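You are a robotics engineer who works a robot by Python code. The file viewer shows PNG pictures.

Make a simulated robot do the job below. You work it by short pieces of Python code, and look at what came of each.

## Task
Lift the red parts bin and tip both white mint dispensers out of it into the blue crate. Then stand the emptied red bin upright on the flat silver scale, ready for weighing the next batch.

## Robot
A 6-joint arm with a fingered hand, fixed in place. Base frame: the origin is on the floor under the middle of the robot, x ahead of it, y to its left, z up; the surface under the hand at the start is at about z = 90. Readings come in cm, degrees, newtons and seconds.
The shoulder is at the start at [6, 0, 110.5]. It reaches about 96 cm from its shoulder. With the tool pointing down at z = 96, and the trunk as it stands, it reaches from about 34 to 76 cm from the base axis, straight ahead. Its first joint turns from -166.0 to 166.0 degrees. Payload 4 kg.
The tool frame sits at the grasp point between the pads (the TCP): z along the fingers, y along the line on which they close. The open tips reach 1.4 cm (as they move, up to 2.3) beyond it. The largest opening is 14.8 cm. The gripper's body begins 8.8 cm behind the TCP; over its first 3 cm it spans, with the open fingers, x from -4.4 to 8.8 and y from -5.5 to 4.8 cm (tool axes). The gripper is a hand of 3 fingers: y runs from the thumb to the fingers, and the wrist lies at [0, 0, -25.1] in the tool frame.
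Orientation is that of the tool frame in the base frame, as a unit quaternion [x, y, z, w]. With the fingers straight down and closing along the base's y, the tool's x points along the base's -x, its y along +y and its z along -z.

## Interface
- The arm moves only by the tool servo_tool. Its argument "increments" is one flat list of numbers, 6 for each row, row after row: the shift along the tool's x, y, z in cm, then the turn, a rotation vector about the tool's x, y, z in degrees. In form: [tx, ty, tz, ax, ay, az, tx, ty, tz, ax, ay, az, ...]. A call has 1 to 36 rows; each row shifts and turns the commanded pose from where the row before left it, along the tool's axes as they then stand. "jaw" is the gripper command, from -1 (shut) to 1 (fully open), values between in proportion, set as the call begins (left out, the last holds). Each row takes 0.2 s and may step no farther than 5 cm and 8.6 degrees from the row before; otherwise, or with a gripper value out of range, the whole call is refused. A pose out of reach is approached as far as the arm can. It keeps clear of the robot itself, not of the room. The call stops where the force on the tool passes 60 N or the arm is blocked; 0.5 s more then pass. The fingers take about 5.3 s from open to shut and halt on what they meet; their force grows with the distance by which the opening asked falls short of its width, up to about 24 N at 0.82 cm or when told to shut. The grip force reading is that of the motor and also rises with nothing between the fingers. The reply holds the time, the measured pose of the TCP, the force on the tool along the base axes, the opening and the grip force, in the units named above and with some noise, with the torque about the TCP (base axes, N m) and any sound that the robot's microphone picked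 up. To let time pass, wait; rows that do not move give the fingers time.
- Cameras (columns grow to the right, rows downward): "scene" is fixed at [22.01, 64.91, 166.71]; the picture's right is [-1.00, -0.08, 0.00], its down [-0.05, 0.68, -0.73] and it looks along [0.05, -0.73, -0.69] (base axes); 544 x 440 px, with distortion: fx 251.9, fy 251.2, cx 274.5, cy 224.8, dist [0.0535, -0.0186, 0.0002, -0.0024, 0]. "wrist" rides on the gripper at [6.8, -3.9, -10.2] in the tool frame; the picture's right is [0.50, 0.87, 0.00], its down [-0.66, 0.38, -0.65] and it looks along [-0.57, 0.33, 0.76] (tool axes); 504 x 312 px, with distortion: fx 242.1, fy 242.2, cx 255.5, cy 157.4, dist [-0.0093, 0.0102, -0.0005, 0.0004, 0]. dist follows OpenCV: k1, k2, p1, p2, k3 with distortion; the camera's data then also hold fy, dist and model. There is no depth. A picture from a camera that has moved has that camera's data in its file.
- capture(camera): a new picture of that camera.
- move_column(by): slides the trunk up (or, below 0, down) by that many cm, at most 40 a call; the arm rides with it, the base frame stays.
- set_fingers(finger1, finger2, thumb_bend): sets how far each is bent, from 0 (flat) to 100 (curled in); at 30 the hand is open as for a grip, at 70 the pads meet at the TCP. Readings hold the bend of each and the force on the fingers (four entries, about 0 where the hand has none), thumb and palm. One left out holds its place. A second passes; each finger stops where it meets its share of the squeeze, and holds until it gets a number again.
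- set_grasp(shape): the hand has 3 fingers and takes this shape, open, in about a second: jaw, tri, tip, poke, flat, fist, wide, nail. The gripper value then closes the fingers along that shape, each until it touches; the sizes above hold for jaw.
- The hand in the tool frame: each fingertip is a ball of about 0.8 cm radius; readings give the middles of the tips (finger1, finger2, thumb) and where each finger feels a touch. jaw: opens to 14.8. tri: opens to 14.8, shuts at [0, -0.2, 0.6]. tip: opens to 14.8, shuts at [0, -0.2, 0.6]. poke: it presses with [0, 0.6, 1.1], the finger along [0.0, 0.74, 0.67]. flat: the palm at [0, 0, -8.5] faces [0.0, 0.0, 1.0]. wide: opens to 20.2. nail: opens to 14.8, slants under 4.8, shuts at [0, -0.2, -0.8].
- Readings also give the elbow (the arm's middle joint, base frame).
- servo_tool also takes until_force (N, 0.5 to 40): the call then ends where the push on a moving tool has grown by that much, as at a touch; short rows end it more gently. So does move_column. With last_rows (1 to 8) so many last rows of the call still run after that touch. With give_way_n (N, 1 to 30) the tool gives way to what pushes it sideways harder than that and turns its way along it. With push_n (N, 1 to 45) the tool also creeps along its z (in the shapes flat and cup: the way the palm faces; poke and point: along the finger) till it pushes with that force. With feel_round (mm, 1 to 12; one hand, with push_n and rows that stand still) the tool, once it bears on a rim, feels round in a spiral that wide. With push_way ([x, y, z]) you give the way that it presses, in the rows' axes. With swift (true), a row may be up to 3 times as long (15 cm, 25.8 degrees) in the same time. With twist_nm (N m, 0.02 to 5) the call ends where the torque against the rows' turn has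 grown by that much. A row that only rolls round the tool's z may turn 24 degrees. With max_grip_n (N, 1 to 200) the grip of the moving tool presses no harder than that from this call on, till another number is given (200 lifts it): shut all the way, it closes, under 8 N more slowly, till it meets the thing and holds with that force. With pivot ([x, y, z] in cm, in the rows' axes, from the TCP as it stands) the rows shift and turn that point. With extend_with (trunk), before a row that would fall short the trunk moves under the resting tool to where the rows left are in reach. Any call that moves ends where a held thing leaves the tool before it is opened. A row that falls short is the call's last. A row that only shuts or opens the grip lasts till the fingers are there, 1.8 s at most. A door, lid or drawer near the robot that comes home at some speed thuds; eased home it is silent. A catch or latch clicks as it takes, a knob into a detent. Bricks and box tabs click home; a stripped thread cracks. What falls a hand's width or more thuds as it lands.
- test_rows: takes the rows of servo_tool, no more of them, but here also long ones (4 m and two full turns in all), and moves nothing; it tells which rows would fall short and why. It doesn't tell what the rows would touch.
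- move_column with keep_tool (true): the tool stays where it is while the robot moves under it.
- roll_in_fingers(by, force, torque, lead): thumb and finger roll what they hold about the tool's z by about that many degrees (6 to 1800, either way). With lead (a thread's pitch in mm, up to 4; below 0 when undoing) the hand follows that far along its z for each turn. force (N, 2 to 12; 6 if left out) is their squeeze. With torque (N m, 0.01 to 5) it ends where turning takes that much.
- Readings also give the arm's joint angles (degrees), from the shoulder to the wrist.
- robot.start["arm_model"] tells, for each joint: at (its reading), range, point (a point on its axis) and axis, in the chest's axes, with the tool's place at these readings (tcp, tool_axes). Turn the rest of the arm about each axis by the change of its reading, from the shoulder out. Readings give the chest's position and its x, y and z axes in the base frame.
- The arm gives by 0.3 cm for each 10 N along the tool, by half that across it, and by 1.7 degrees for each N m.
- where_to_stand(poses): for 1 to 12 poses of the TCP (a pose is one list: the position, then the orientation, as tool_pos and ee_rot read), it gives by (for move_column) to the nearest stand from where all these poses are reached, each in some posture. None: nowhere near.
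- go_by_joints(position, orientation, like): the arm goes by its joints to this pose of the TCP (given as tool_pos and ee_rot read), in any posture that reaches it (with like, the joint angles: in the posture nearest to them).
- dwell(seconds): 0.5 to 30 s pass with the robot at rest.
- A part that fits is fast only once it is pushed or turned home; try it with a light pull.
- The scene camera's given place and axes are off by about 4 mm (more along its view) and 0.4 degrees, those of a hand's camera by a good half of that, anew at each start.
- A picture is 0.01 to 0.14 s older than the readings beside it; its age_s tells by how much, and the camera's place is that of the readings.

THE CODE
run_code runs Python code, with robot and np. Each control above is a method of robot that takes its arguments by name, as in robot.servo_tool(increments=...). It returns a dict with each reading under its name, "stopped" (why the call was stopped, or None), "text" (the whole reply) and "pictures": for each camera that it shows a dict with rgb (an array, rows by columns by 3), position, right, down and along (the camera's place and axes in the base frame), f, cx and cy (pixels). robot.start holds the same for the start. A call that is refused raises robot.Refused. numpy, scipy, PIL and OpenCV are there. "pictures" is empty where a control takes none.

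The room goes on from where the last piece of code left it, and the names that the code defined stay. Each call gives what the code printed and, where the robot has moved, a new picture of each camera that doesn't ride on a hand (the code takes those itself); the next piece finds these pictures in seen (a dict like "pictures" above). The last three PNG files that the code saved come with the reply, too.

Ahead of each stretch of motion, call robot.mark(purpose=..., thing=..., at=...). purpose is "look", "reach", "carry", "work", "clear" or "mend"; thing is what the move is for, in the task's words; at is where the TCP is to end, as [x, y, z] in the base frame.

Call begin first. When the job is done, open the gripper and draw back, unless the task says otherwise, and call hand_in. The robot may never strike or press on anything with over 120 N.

Request:
begin()

```text
The code runs in /workdir/runs/start0.
t: 0.0
tool_pos: [31.18, 13.55, 140.73]
ee_rot: [0.0, 1.0, 0.0, 0.0]
wrist_force: [0.5, 0.4, -0.4]
wrist_torque: [0.03, -0.03, -0.06]
width: 14.81
grip_force: 0.0
shape: jaw
bend: [30.0, 30.0, 30.0]
finger forces: [0.0, 0.0, 0.1, 0.0, 0.1, 0.0]
fingertips: [[7.08, 4.03, 0.58], [-7.04, 4.13, 0.59], [0.07, -8.19, 0.64]]
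joint angles: [-28.1, -3.2, 0.0, 69.3, -62.5, 150.9, -124.5]
elbow: [7.46, 0.61, 149.76]
trunk travel left (down, up): [-53.6, 5.4]
chest position: [0.05, 0.08, 110.45]
chest axes: [[1.0, 0.0, 0.0002], [0.0, 1.0, -0.0006], [-0.0002, 0.0006, 1.0]]
at 0 s; pictures: scene
```

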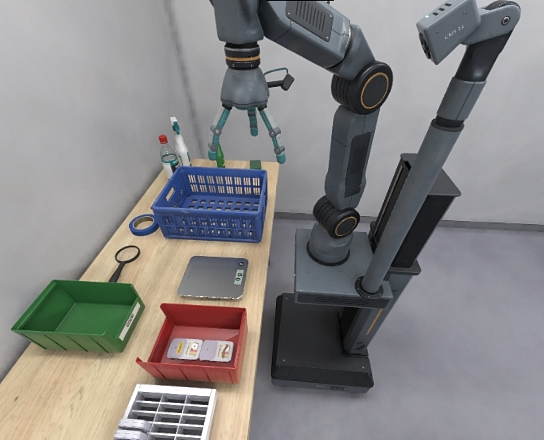

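```python
from PIL import Image
import cv2
print(robot.start.keys())
print(robot.start['arm_model'])
s=robot.capture(camera='scene'); w=robot.capture(camera='wrist')
print(s['text']); 
S=s['pictures']['scene']; W=w['pictures']['wrist']
for P in (S,W):
    print({k:v for k,v in P.items() if k!='rgb'})
Image.fromarray(S['rgb']).resize((544*3,440*3),Image.LANCZOS).save('s0.png')
Image.fromarray(W['rgb']).resize((504*3,312*3),Image.LANCZOS).save('w0.png')
```

```text
dict_keys(['stopped', 'text', 't', 'tool_pos', 'ee_rot', 'wrist_force', 'wrist_torque', 'width', 'grip_force', 'shape', 'bend', 'finger forces', 'fingertips', 'joint angles', 'elbow', 'trunk travel left (down, up)', 'chest position', 'chest axes', 'pictures', 'arm_model'])
{'at': [-28.09, -3.18, 0.0, 69.26, -62.54, 150.88, -124.45], 'range': [[-164.0, 164.0], [-84.0, 118.0], [0.0, 0.0], [2.0, 147.0], [-164.0, 164.0], [-164.0, 164.0], [-172.0, 172.0]], 'point': [[6.02, -0.05, -16.55], [6.02, -0.06, 0.05], [5.45, -0.38, 11.8], [7.43, 0.66, 39.41], [14.13, 4.23, 46.9], [31.23, 13.36, 55.49], [31.24, 13.36, 48.49]], 'axis': [[-0.0002, 0.0006, -1.0], [-0.4709, 0.8822, 0.0006], [0.0, 0.0, 0.0], [-0.4709, 0.8822, 0.0006], [0.8065, 0.4302, 0.4054], [0.49, 0.7145, -0.4994], [0.0001, 0.001, -1.0]], 'slides': [False, False, False, False, False, False, False], 'tcp': [31.24, 13.38, 30.43], 'tool_axes': [[-1.0, 0.0001, -0.0001], [0.0001, 1.0, 0.001], [0.0001, 0.001, -1.0]]}
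taken
{'position': array([ 22.01,  64.91, 166.71]), 'right': array([-0.9972, -0.0753,  0.    ]), 'down': array([-0.0517,  0.6845, -0.7272]), 'along': array([ 0.0548, -0.7251, -0.6864]), 'f': 251.9, 'cx': 274.5, 'cy': 224.8, 'fy': 251.2, 'dist': array([ 0.0535, -0.0186,  0.0002, -0.0024,  0.    ]), 'model': 'radial', 'age_s': 0.077}
{'position': array([ 24.36,   9.72, 151.12]), 'right': array([-5.007e-01,  8.657e-01,  1.000e-04]), 'down': array([0.6545, 0.3784, 0.6545]), 'along': array([ 0.5665,  0.3278, -0.756 ]), 'f': 242.1, 'cx': 255.5, 'cy': 157.4, 'fy': 242.2, 'dist': array([-0.0093,  0.0102, -0.0005,  0.0004,  0.    ]), 'model': 'radial', 'age_s': 0.023}
at 0 s; pictures: s0.png, w0.png
```

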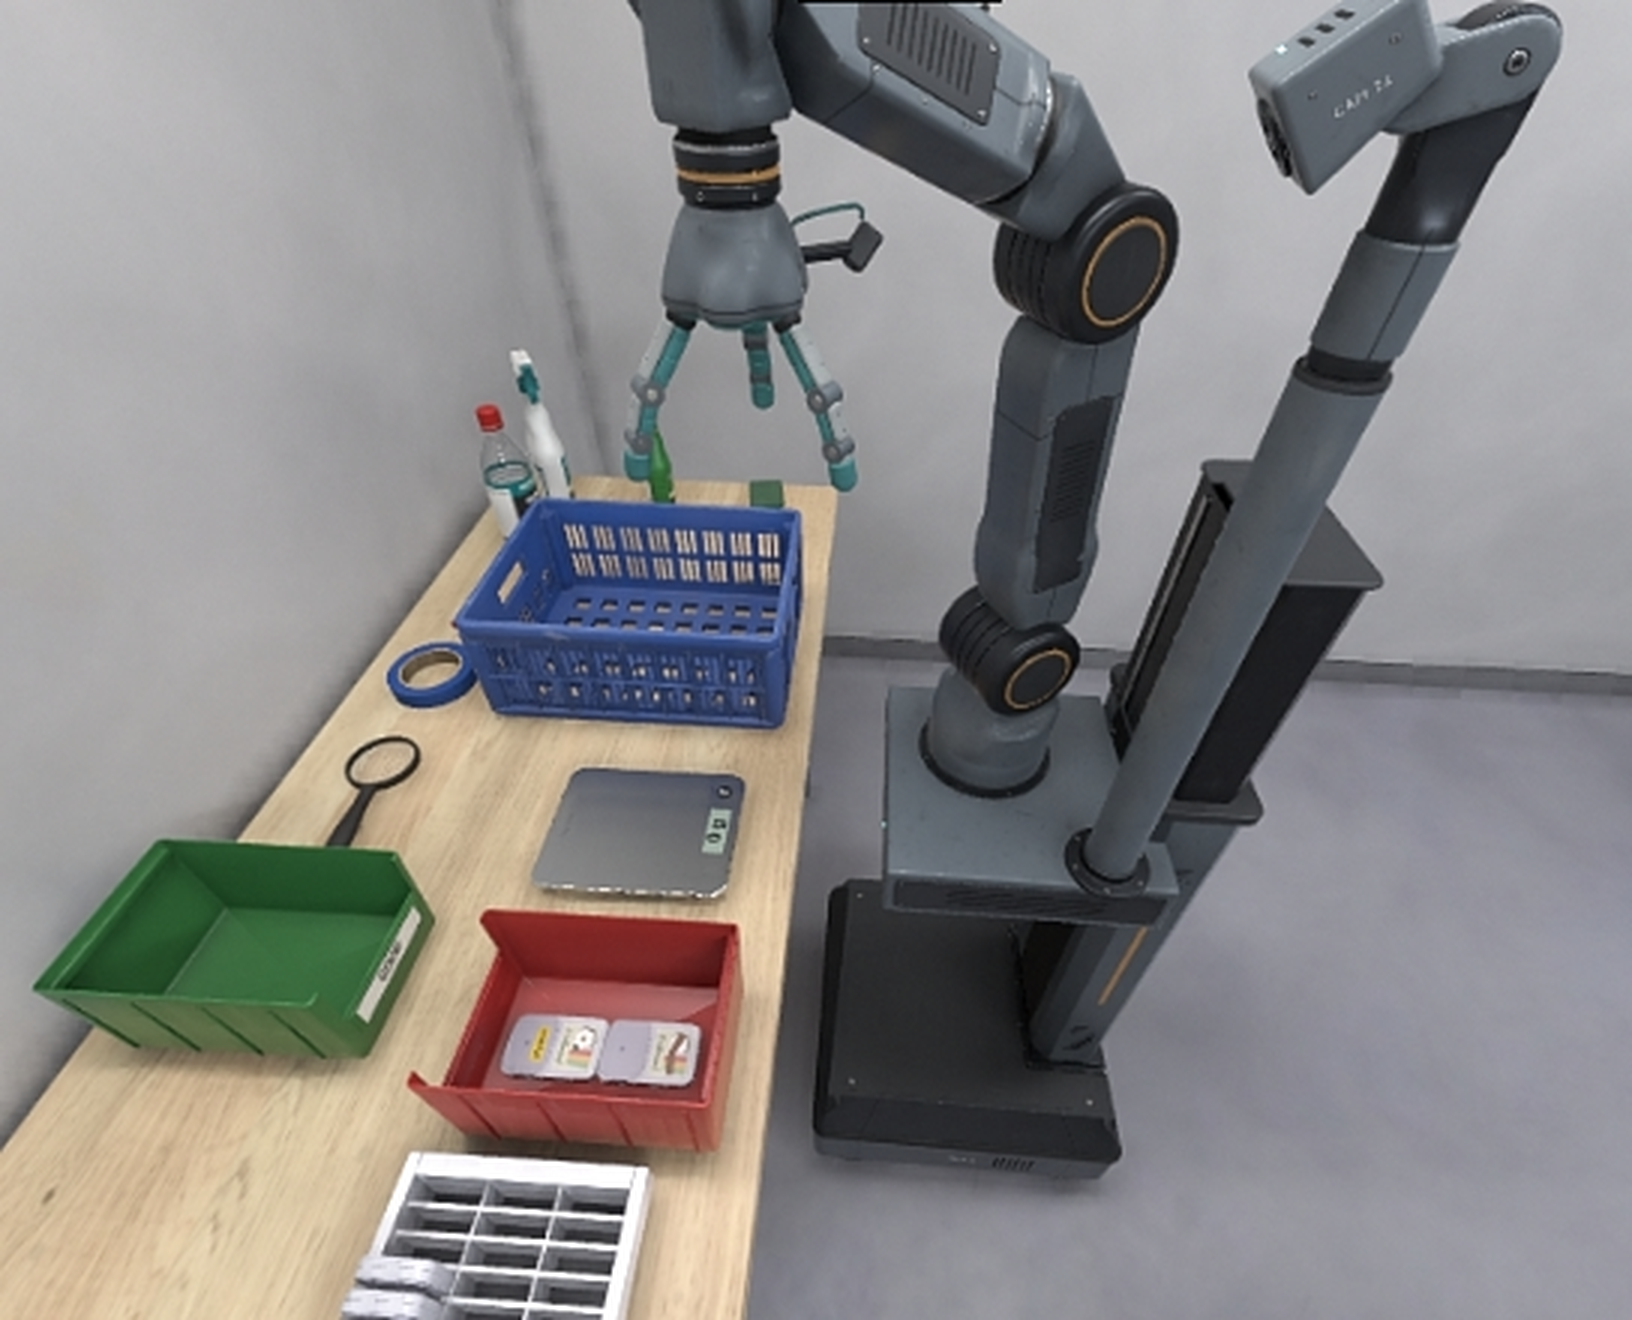

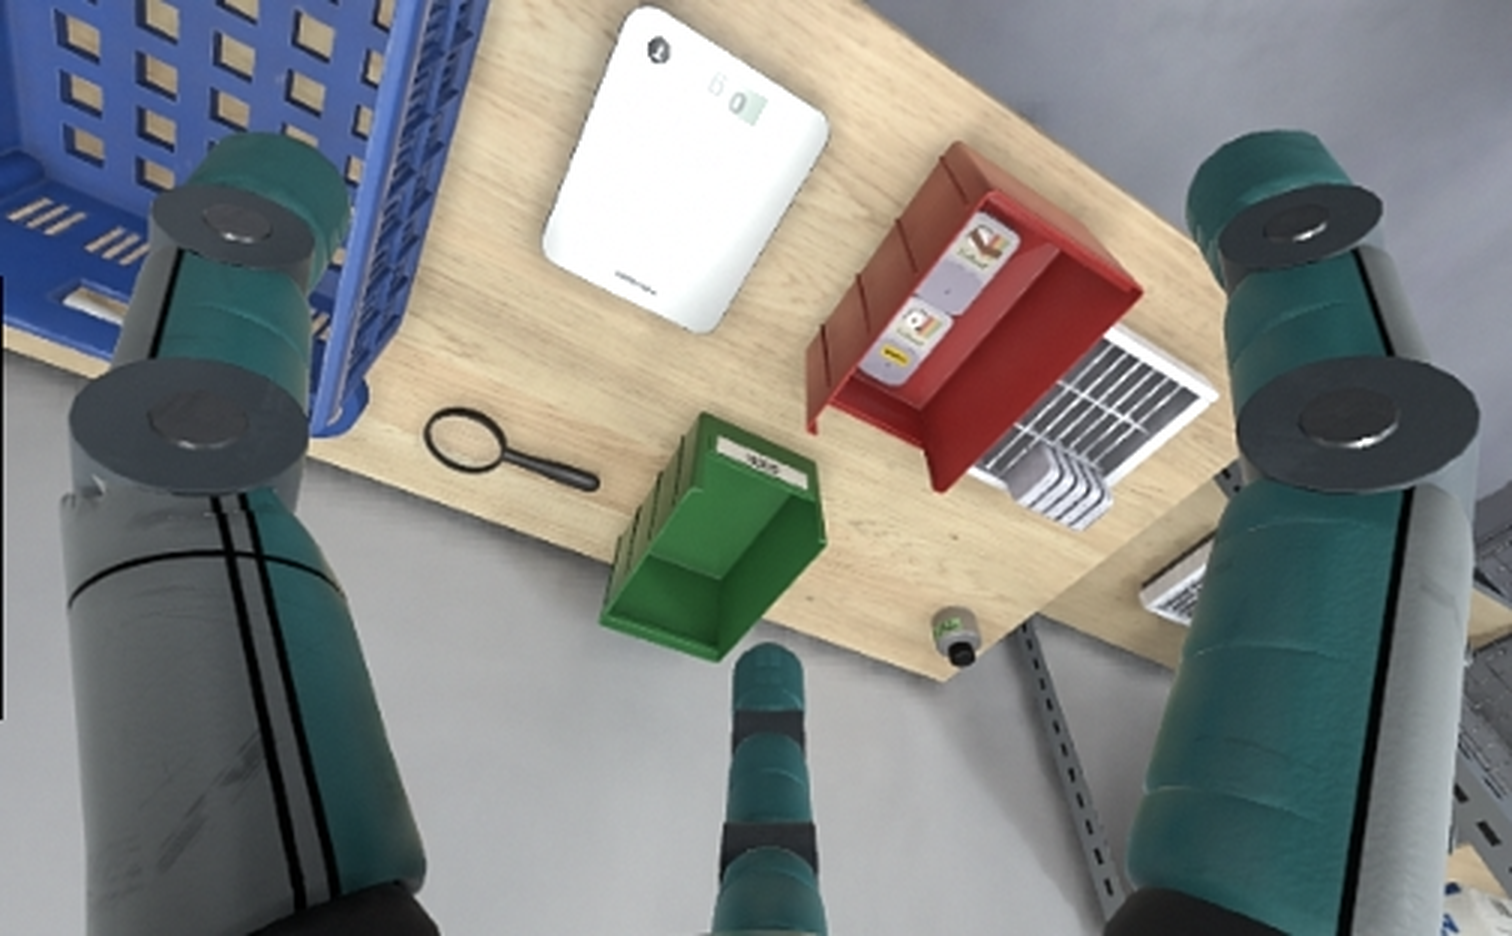

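```python
from scipy.spatial.transform import Rotation as R
def avg(cam,n=6):
    Ps=[robot.capture(camera=cam)['pictures'][cam] for _ in range(n)]
    P=dict(Ps[0]); P['rgb']=np.mean([p['rgb'].astype(float) for p in Ps],0).astype(np.uint8)
    for k in ('position','right','down','along'): P[k]=np.mean([p[k] for p in Ps],0)
    return P
def Kof(P): return np.array([[P['f'],0,P['cx']],[0,P['fy'],P['cy']],[0,0,1.]])
def ray(P,uv):
    x=cv2.undistortPoints(np.array([[uv]],float),Kof(P),np.array(P['dist'],float))[0,0]
    d=x[0]*P['right']+x[1]*P['down']+P['along']
    return np.array(P['position']),d/np.linalg.norm(d)
def onz(P,uv,z):
    o,d=ray(P,uv); return o+d*(z-o[2])/d[2]
def proj(P,X):
    X=np.atleast_2d(np.array(X,float))-P['position']
    C=np.stack([X@P['right'],X@P['down'],X@P['along']],1)
    return cv2.projectPoints(C,np.zeros(3),np.zeros(3),Kof(P),np.array(P['dist'],float))[0][:,0]
def tri(*obs):
    A=np.zeros((3,3));b=np.zeros(3);rs=[]
    for P,uv in obs:
        o,d=ray(P,uv);M=np.eye(3)-np.outer(d,d);A+=M;b+=M@o;rs.append((o,M))
    X=np.linalg.solve(A,b)
    return X.round(2),[round(float(np.linalg.norm(M@(X-o))),2) for o,M in rs]
from PIL import ImageDraw
def crop(P,box,name,k=8,pts=None,lines=None,grid=10):
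    x0,y0,x1,y1=box
    im=Image.fromarray(P['rgb'][y0:y1,x0:x1]).resize(((x1-x0)*k,(y1-y0)*k),Image.BICUBIC)
    d=ImageDraw.Draw(im)
    f=lambda u,v:((u-x0+.5)*k,(v-y0+.5)*k)
    if grid:
        for u in range((x0//grid+1)*grid,x1,grid):
            d.line([f(u,y0-.5),f(u,y0+1)],fill=(255,255,0)); d.text((f(u,y0)[0]+2,8),str(u),fill=(255,255,0))
            for v in range((y0//grid+1)*grid,y1,grid):
                a,b=f(u,v); d.ellipse([a-1,b-1,a+1,b+1],fill=(0,255,255))
        for v in range((y0//grid+1)*grid,y1,grid):
            d.text((2,f(x0,v)[1]-5),str(v),fill=(255,255,0))
    if pts is not None:
        for u,v in proj(P,pts):
            a,b=f(u,v); d.ellipse([a-3,b-3,a+3,b+3],outline=(0,255,0))
    if lines is not None:
        for A,B in lines:
            q=proj(P,np.linspace(A,B,10)); d.line([f(*x) for x in q],fill=(0,255,0))
    im.save(name)
S0=avg('scene');W0=avg('wrist')
crop(S0,(125,245,265,400),'a.png',8)
crop(W0,(255,35,415,185),'b.png',8)
crop(S0,(140,155,285,260),'c.png',8)
```

```text
at 0 s; pictures: a.png, b.png, c.png
```

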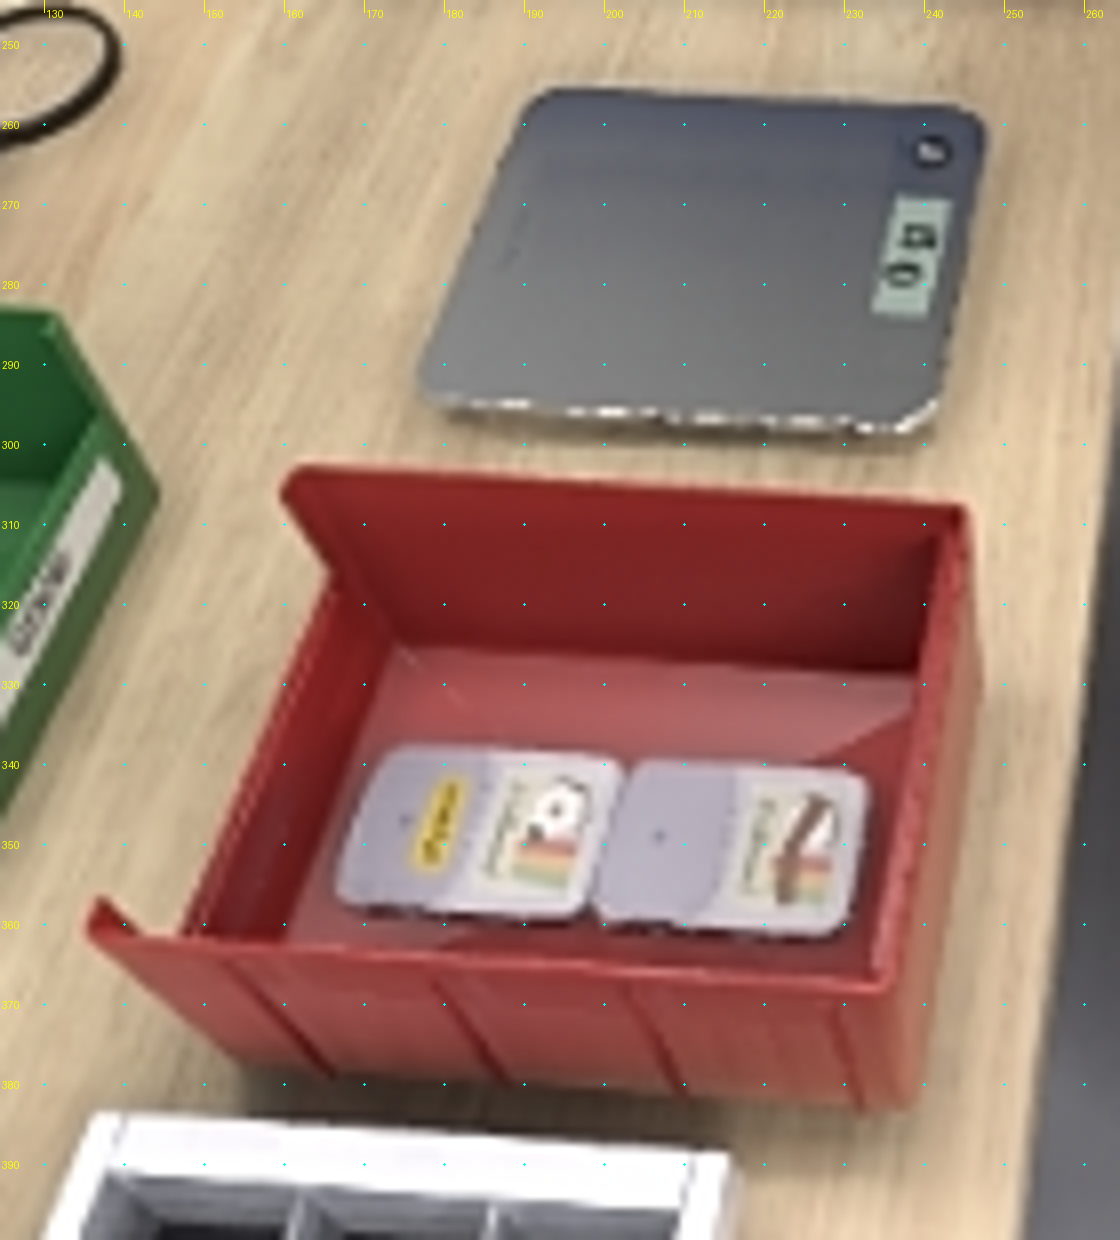

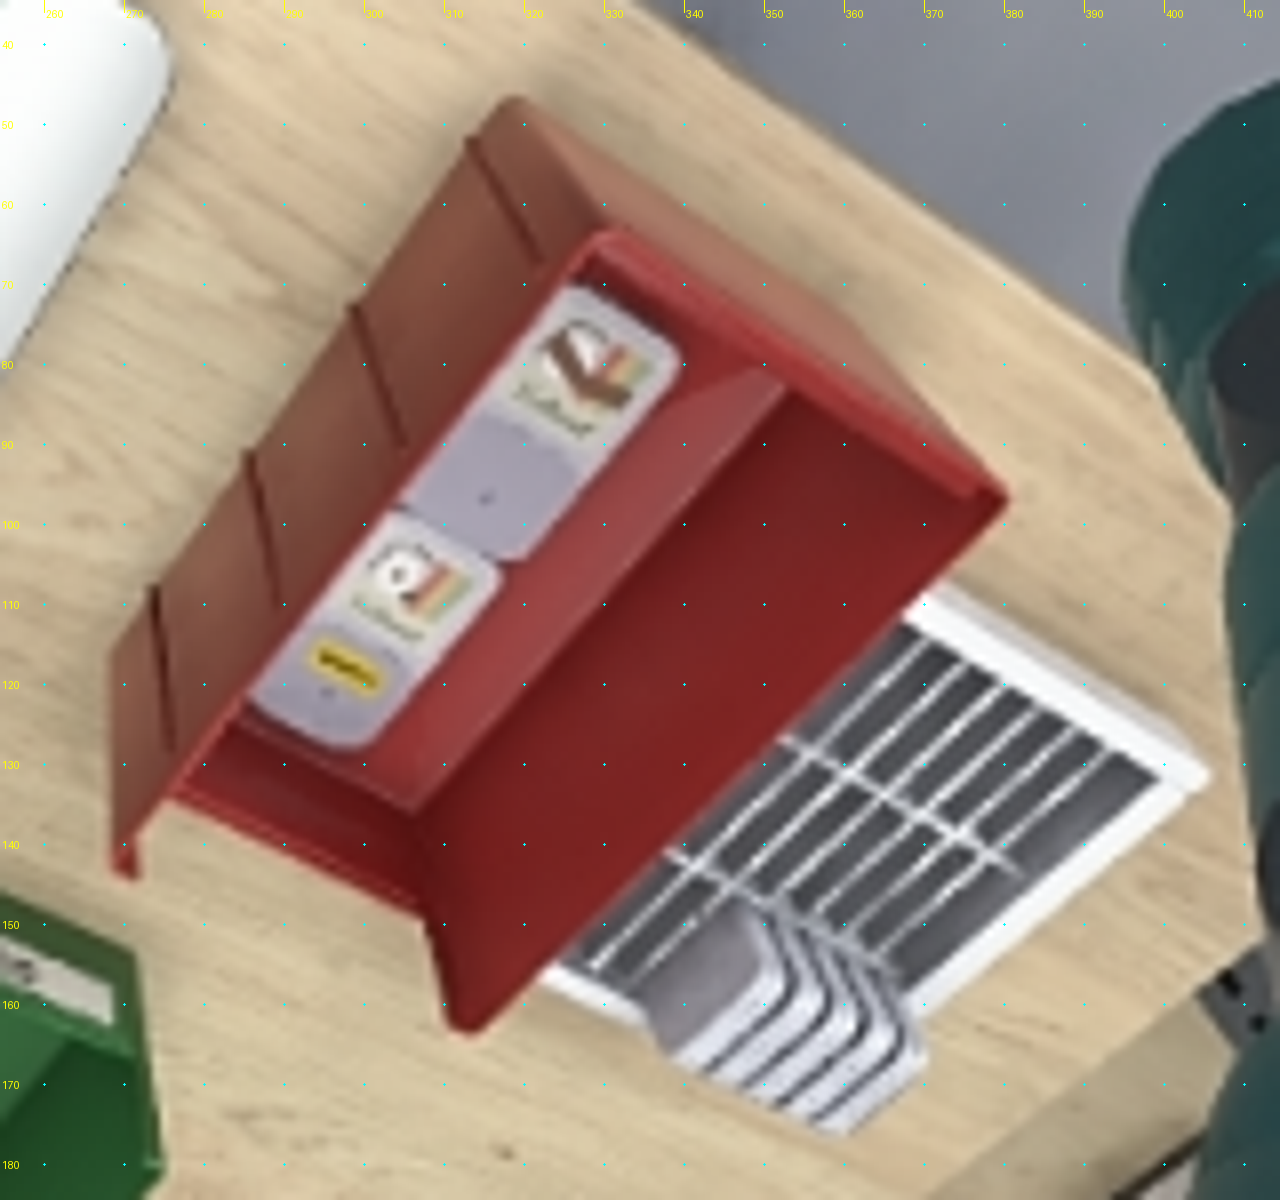

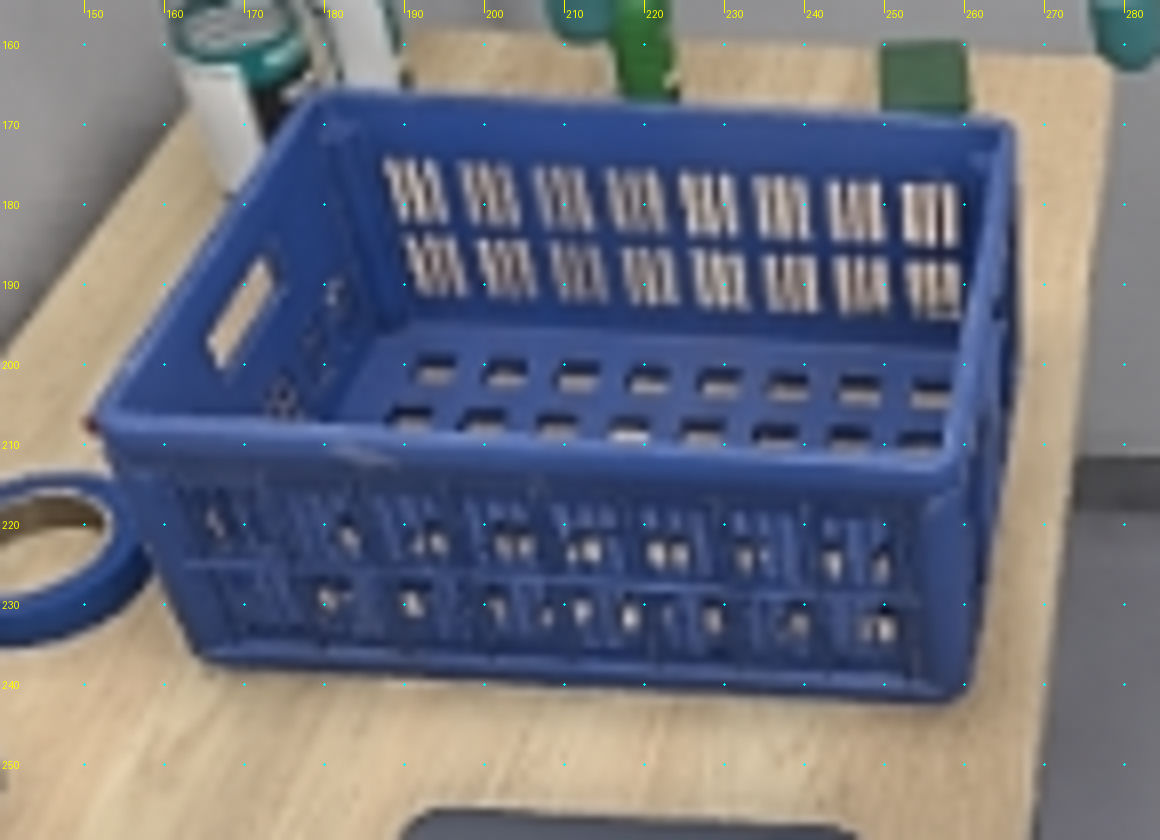

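```python
pairs={'back top right(-y)':((245,307.8),(329.5,63.3)),
'back top left(+y)':((235.3,368.3),(380.5,97)),
'front top right':((161.5,302.8),(269,143.5)),
'front top left':((135.7,361),(314,163.5)),
'front lip right':((165.8,316),(273,133)),
'dot1':((207,349),(315.4,96.6)),
'dot2':((175.2,347),(295.4,121)),
'o':((194,345.6),(304.2,106.2)),
'button':((240.8,263.3),(658.5/3-.33,50/3-.33)),
'zero':((237.3,278.7),(737/3-.33,103/3-.33)),
}
for k,(a,b) in pairs.items(): print(k,tri((S0,a),(W0,b)))
for z in (89.5,90,90.5):
    print(z,'S bottom', onz(S0,(238.5,383),z).round(1), onz(S0,(155,377.5),z).round(1),onz(S0,(247.5,329),z).round(1),'W bottom', onz(W0,(318.5,46),z).round(1), onz(W0,(268,116),z).round(1))
crop(W0,(170,0,290,120),'a.png',9)
crop(W0,(0,0,175,160),'b.png',7)
```

```text
back top right(-y) (array([ 32.27,  31.01, 102.89]), [0.33, 0.33])
back top left(+y) (array([ 32.19,  45.65, 102.63]), [0.21, 0.21])
front top right (array([ 55.12,  31.22, 103.07]), [0.36, 0.36])
front top left (array([ 55.12,  45.65, 102.67]), [0.42, 0.42])
front lip right (array([54.8 , 32.49, 98.11]), [0.43, 0.43])
dot1 (array([42.52, 38.33, 92.31]), [0.36, 0.36])
dot2 (array([51.47, 38.33, 92.14]), [0.44, 0.44])
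o (array([46.41, 37.61, 92.11]), [0.42, 0.42])
button (array([38.15,  8.53, 92.95]), [0.48, 0.48])
zero (array([38.37, 15.  , 92.63]), [0.37, 0.37])
89.5 S bottom [33.  45.1 89.5] [55.4 45.2 89.5] [32.9 30.7 89.5] W bottom [32.2 31.8 89.5] [54.8 31.6 89.5]
90 S bottom [32.9 45.2 90. ] [55.2 45.3 90. ] [32.8 31.  90. ] W bottom [32.2 31.6 90. ] [54.6 31.4 90. ]
90.5 S bottom [32.9 45.3 90.5] [55.  45.5 90.5] [32.8 31.2 90.5] W bottom [32.1 31.5 90.5] [54.3 31.2 90.5]
at 0 s; pictures: a.png, b.png
```

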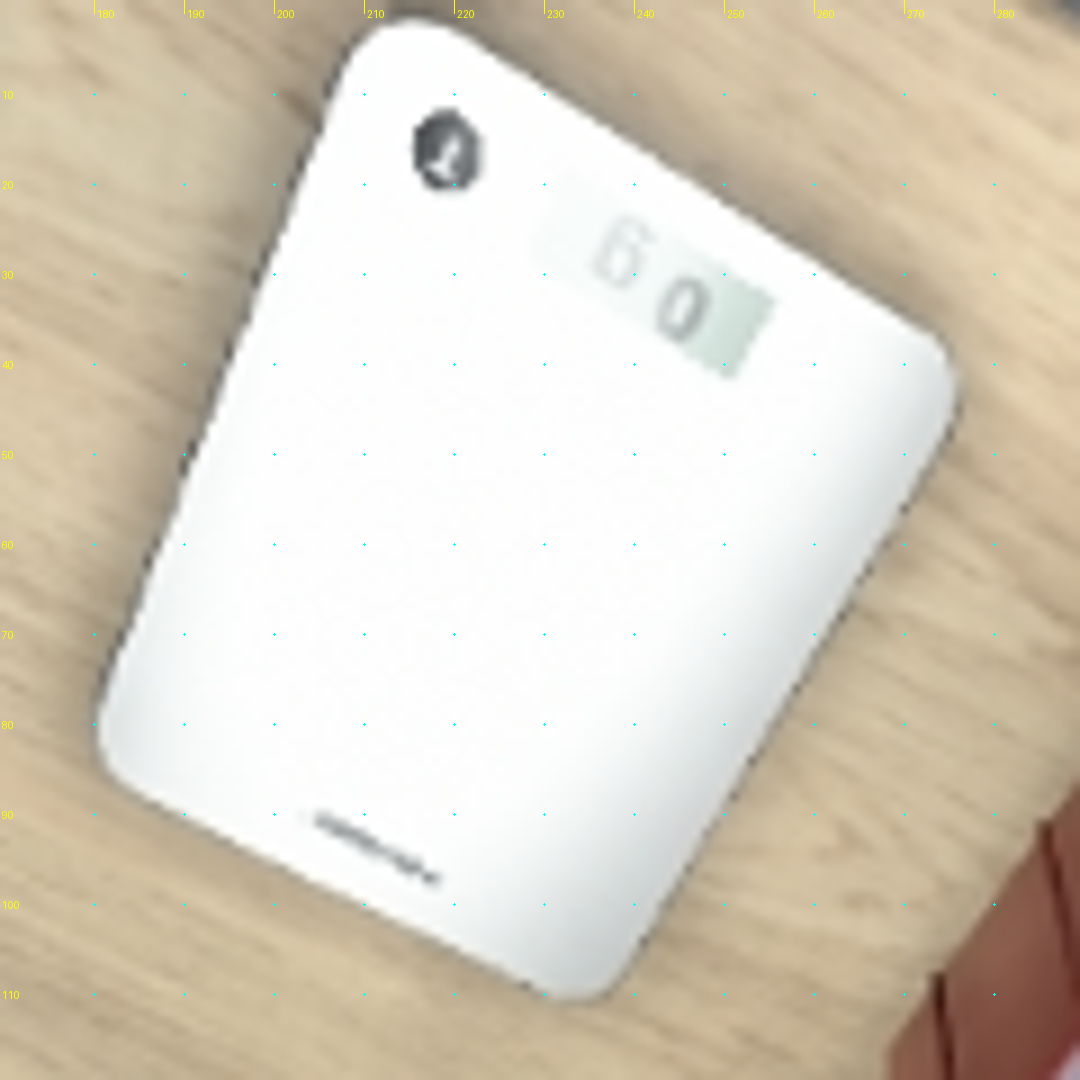

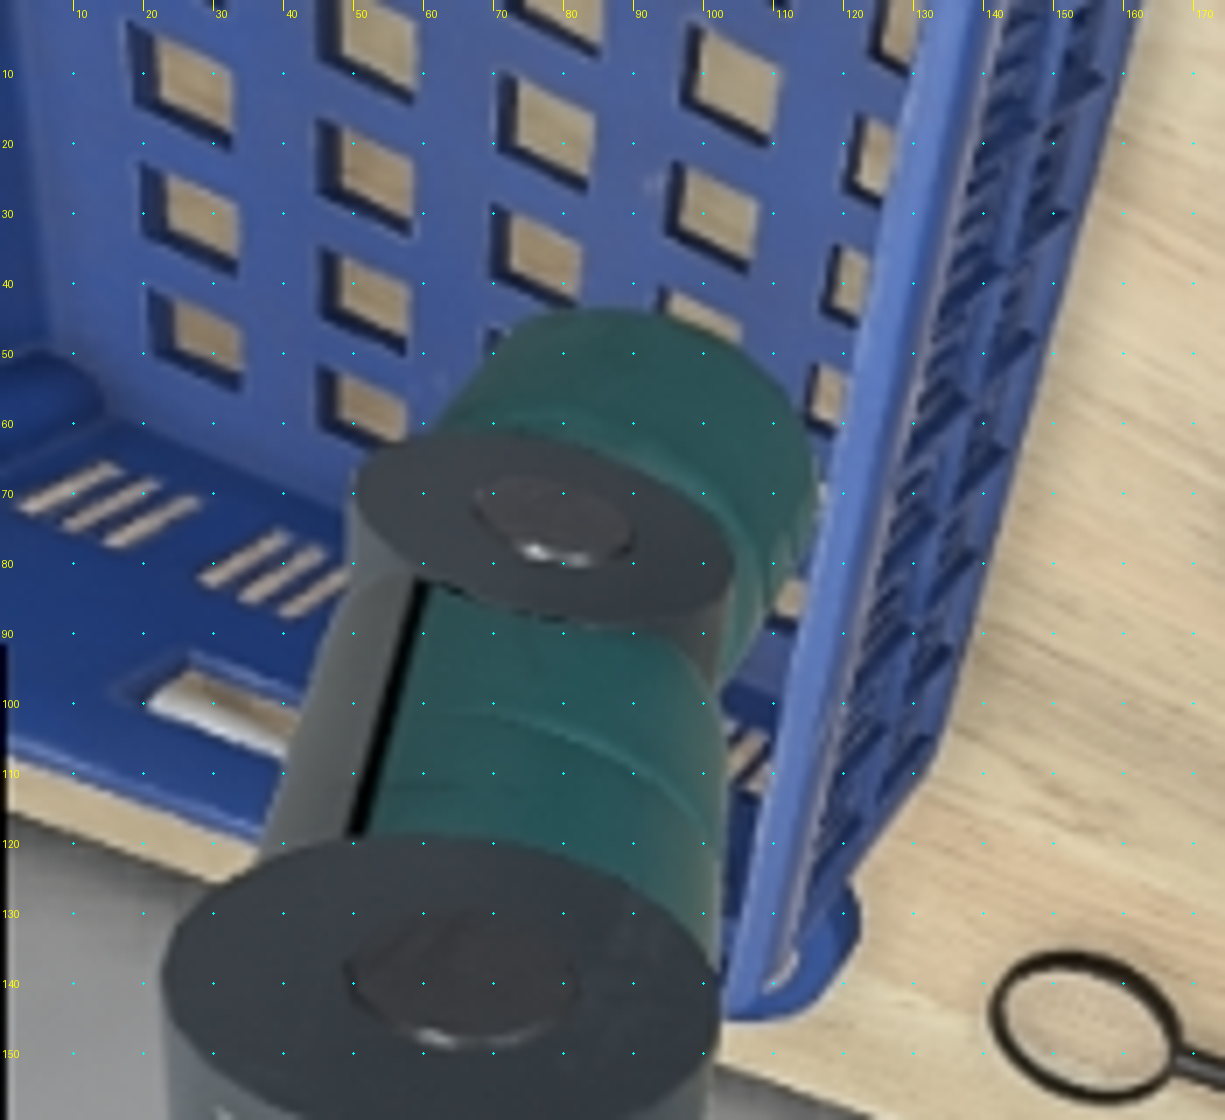

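```python
print('crate top far(+x) left(+y)',tri((S0,(152,206.5)),(W0,(106,144))))
print('crate bottom far left',tri((S0,(164,237)),(W0,(133,109))))
for z in (104,105,106):
  print(z,[onz(S0,p,z).round(1) for p in [(152,206.5),(259.5,213),(266.5,169),(179,165.3)]])
print([onz(S0,p,90).round(1) for p in [(164,237.3),(261,242.5),(267.5,198)]])
for z in (92,92.6):
  print('scale S',[onz(S0,p,z).round(1) for p in [(191,255),(249,257.7),(241,298.5),(175.3,294.3)]])
  print('scale W',[onz(W0,p,z).round(1) for p in [(211,-3),(279.5,41),(235.5,113),(178,84.5)]])
print('green', [tri((S0,a),(W0,b)) for a,b in [((12,329.5),(239.5,219.5)),((53,280),(199.5,207.5)),((144.5,306),(235,137.5)),((121,352.5),(271.5,153.5))]])
print('rack',tri((S0,(215.7,388.8)),(W0,(405.5,131.3))), onz(S0,(215.7,388.8),92),onz(S0,(136,383.5),92),onz(W0,(405.5,131.3),92))
print('glass',tri((S0,(127.3,253.8)),(W0,(154.7,146.2))))
# ortho views
def ortho(P,z,xr=(20,100),yr=(-50,70),k=10):
    xs=np.arange(xr[1],xr[0],-1/k); ys=np.arange(yr[1],yr[0],-1/k)
    X,Y=np.meshgrid(xs,ys,indexing='ij')
    uv=proj(P,np.stack([X.ravel(),Y.ravel(),np.full(X.size,z)],1)).astype(np.float32).reshape(*X.shape,2)
    im=Image.fromarray(cv2.remap(P['rgb'],uv[...,0],uv[...,1],cv2.INTER_CUBIC)); d=ImageDraw.Draw(im)
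    for x in range(xr[0],xr[1],5):
        for y in range(yr[0],yr[1],5):
            a,b=(yr[1]-y)*k,(xr[1]-x)*k; d.ellipse([a-1,b-1,a+1,b+1],fill=(0,255,255))
            if x%10==0 and y%10==0: d.text((a+2,b),f'{x},{y}',fill=(255,255,0))
    return im
ortho(S0,90).save('a.png'); ortho(W0,90).save('b.png')
```

```text
crate top far(+x) left(+y) (array([ 71.04,  -3.  , 107.88]), [0.57, 0.57])
crate bottom far left (array([71.3 , -2.94, 91.95]), [0.76, 0.76])
104 [array([ 75. ,  -8.1, 104. ]), array([ 33.2,  -7.5, 104. ]), array([ 33.7, -39.5, 104. ]), array([ 75.5, -39.3, 104. ])]
105 [array([ 74.2,  -6.9, 105. ]), array([ 33. ,  -6.3, 105. ]), array([ 33.5, -37.8, 105. ]), array([ 74.7, -37.6, 105. ])]
106 [array([ 73.4,  -5.8, 106. ]), array([ 32.9,  -5.2, 106. ]), array([ 33.3, -36.1, 106. ]), array([ 73.8, -35.9, 106. ])]
[array([73.4, -5.1, 90. ]), array([32.9, -5.1, 90. ]), array([ 33.1, -35.4,  90. ])]
scale S [array([58.4,  5.1, 92. ]), array([36.2,  4.9, 92. ]), array([36.3, 22. , 92. ]), array([58.1, 21.9, 92. ])]
scale W [array([35.5,  5.6, 92. ]), array([35.5, 22.5, 92. ]), array([57.3, 22.3, 92. ]), array([57.2,  5.8, 92. ])]
scale S [array([58.1,  5.6, 92.6]), array([36.1,  5.3, 92.6]), array([36.1, 22.4, 92.6]), array([57.8, 22.3, 92.6])]
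scale W [array([35.4,  5.7, 92.6]), array([35.4, 22.4, 92.6]), array([57. , 22.2, 92.6]), array([56.9,  5.8, 92.6])]
green [(array([ 88.95,  40.38, 102.35]), [0.57, 0.57]), (array([ 89.21,  25.86, 102.55]), [0.5, 0.5]), (array([66.18, 26.32, 91.04]), [0.52, 0.52]), (array([66.69, 39.99, 90.09]), [0.57, 0.57])]
rack (array([ 34.06,  51.43, 109.35]), [0.32, 0.32]) [38.13910056 47.33206565 92.        ] [58.55380428 47.40913894 92.        ] [37.6220911  68.66983454 92.        ]
glass (array([82.37,  5.71, 90.85]), [0.66, 0.66])
at 0 s; pictures: a.png, b.png
```

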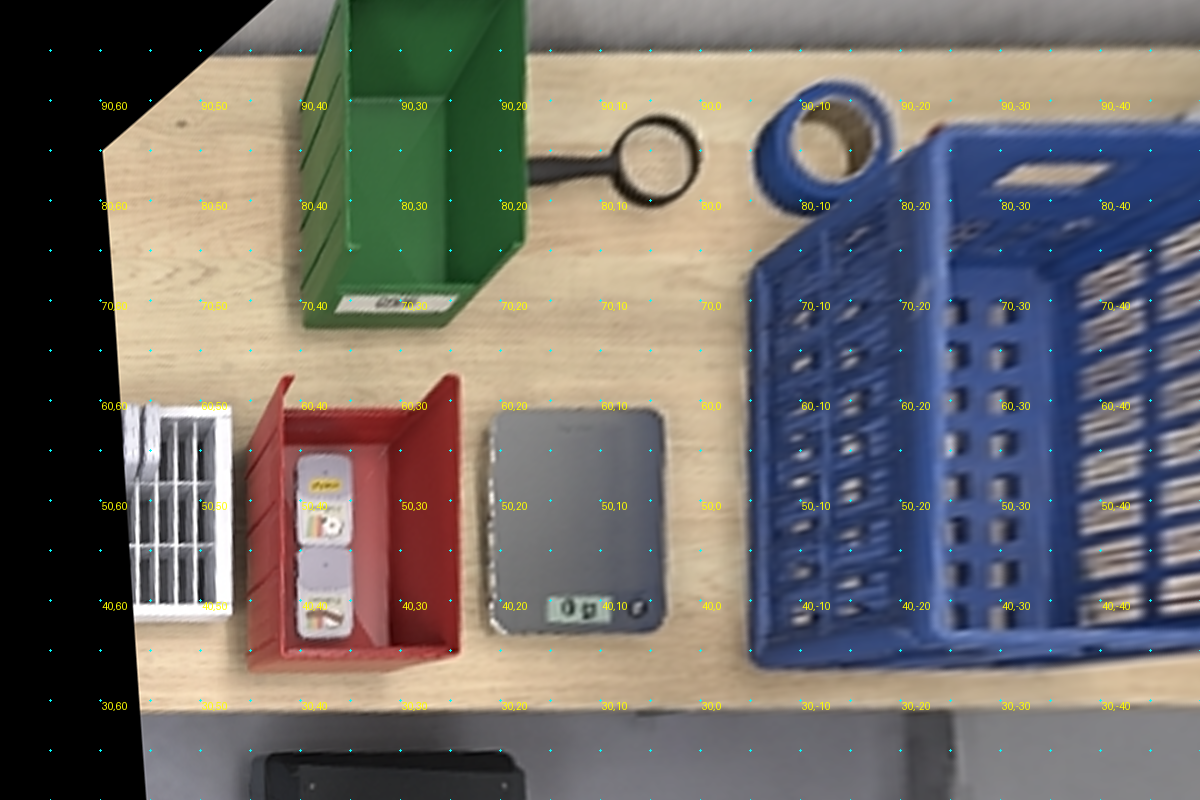

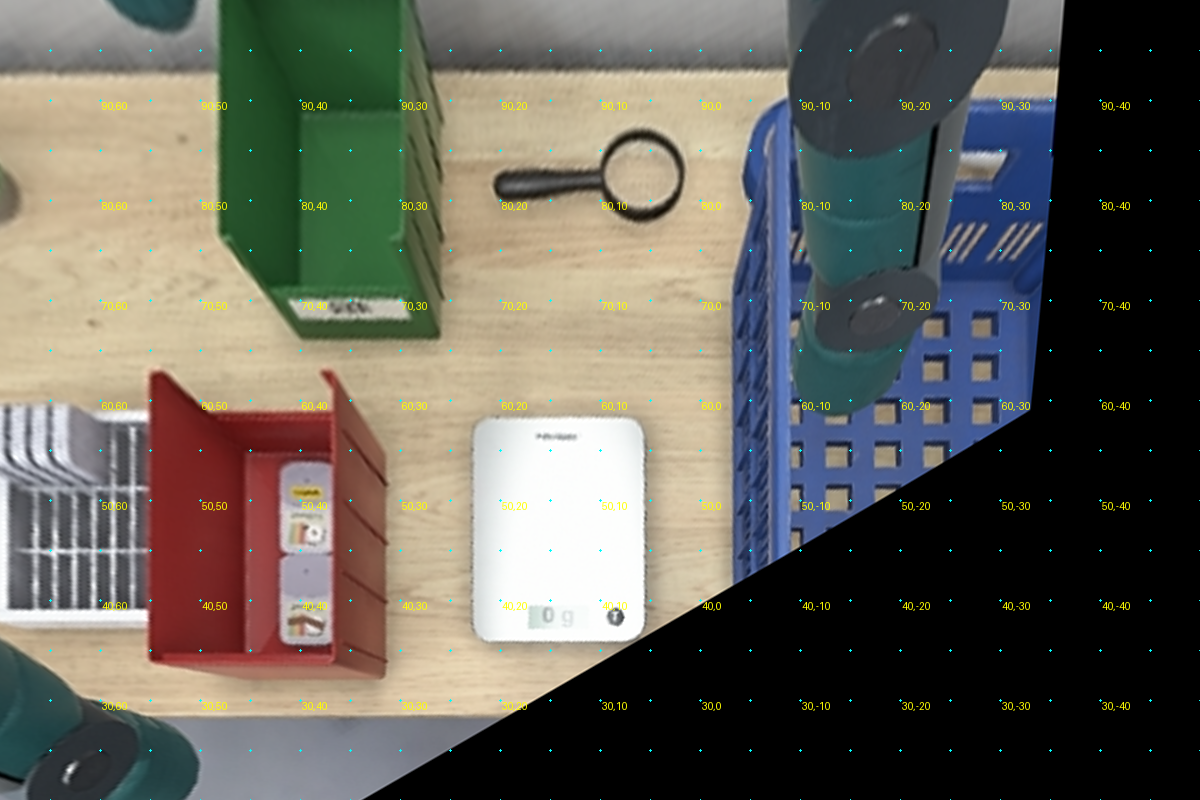

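```python
st=robot.start
p0=np.array(st['tool_pos']);R0=R.from_quat(st['ee_rot'])
tips=np.array(st['fingertips'])
crop(S0,(195,60,305,175),'a.png',10,pts=p0+R0.apply(tips))
# rectified view of each finger in its radial plane
def fplane(P,p,Rm,ang,k=50):
    e=np.array([np.cos(np.radians(ang)),np.sin(np.radians(ang)),0])
    rs=np.arange(-1,11,1/k);zs=np.arange(-14,3,1/k)
    Z,Rr=np.meshgrid(zs,rs,indexing='ij')
    X=p+Rm.apply(Rr.reshape(-1,1)*e+Z.reshape(-1,1)*[0,0,1])
    uv=proj(P,X).astype(np.float32).reshape(*Z.shape,2)
    im=Image.fromarray(cv2.remap(P['rgb'],uv[...,0],uv[...,1],cv2.INTER_CUBIC));d=ImageDraw.Draw(im)
    for r in range(0,11):
        for z in range(-13,3):
            a,b=(r+1)*k,(z+14)*k;d.ellipse([a-1,b-1,a+1,b+1],fill=(255,0,0))
            if r==0: d.text((2,b),str(z),fill=(255,255,0))
        d.text(((r+1)*k,2),str(r),fill=(255,255,0))
    return np.array(im)
Image.fromarray(np.hstack([fplane(S0,p0,R0,30),fplane(S0,p0,R0,150)])).save('b.png')
```

```text
at 0 s; pictures: a.png, b.png
```

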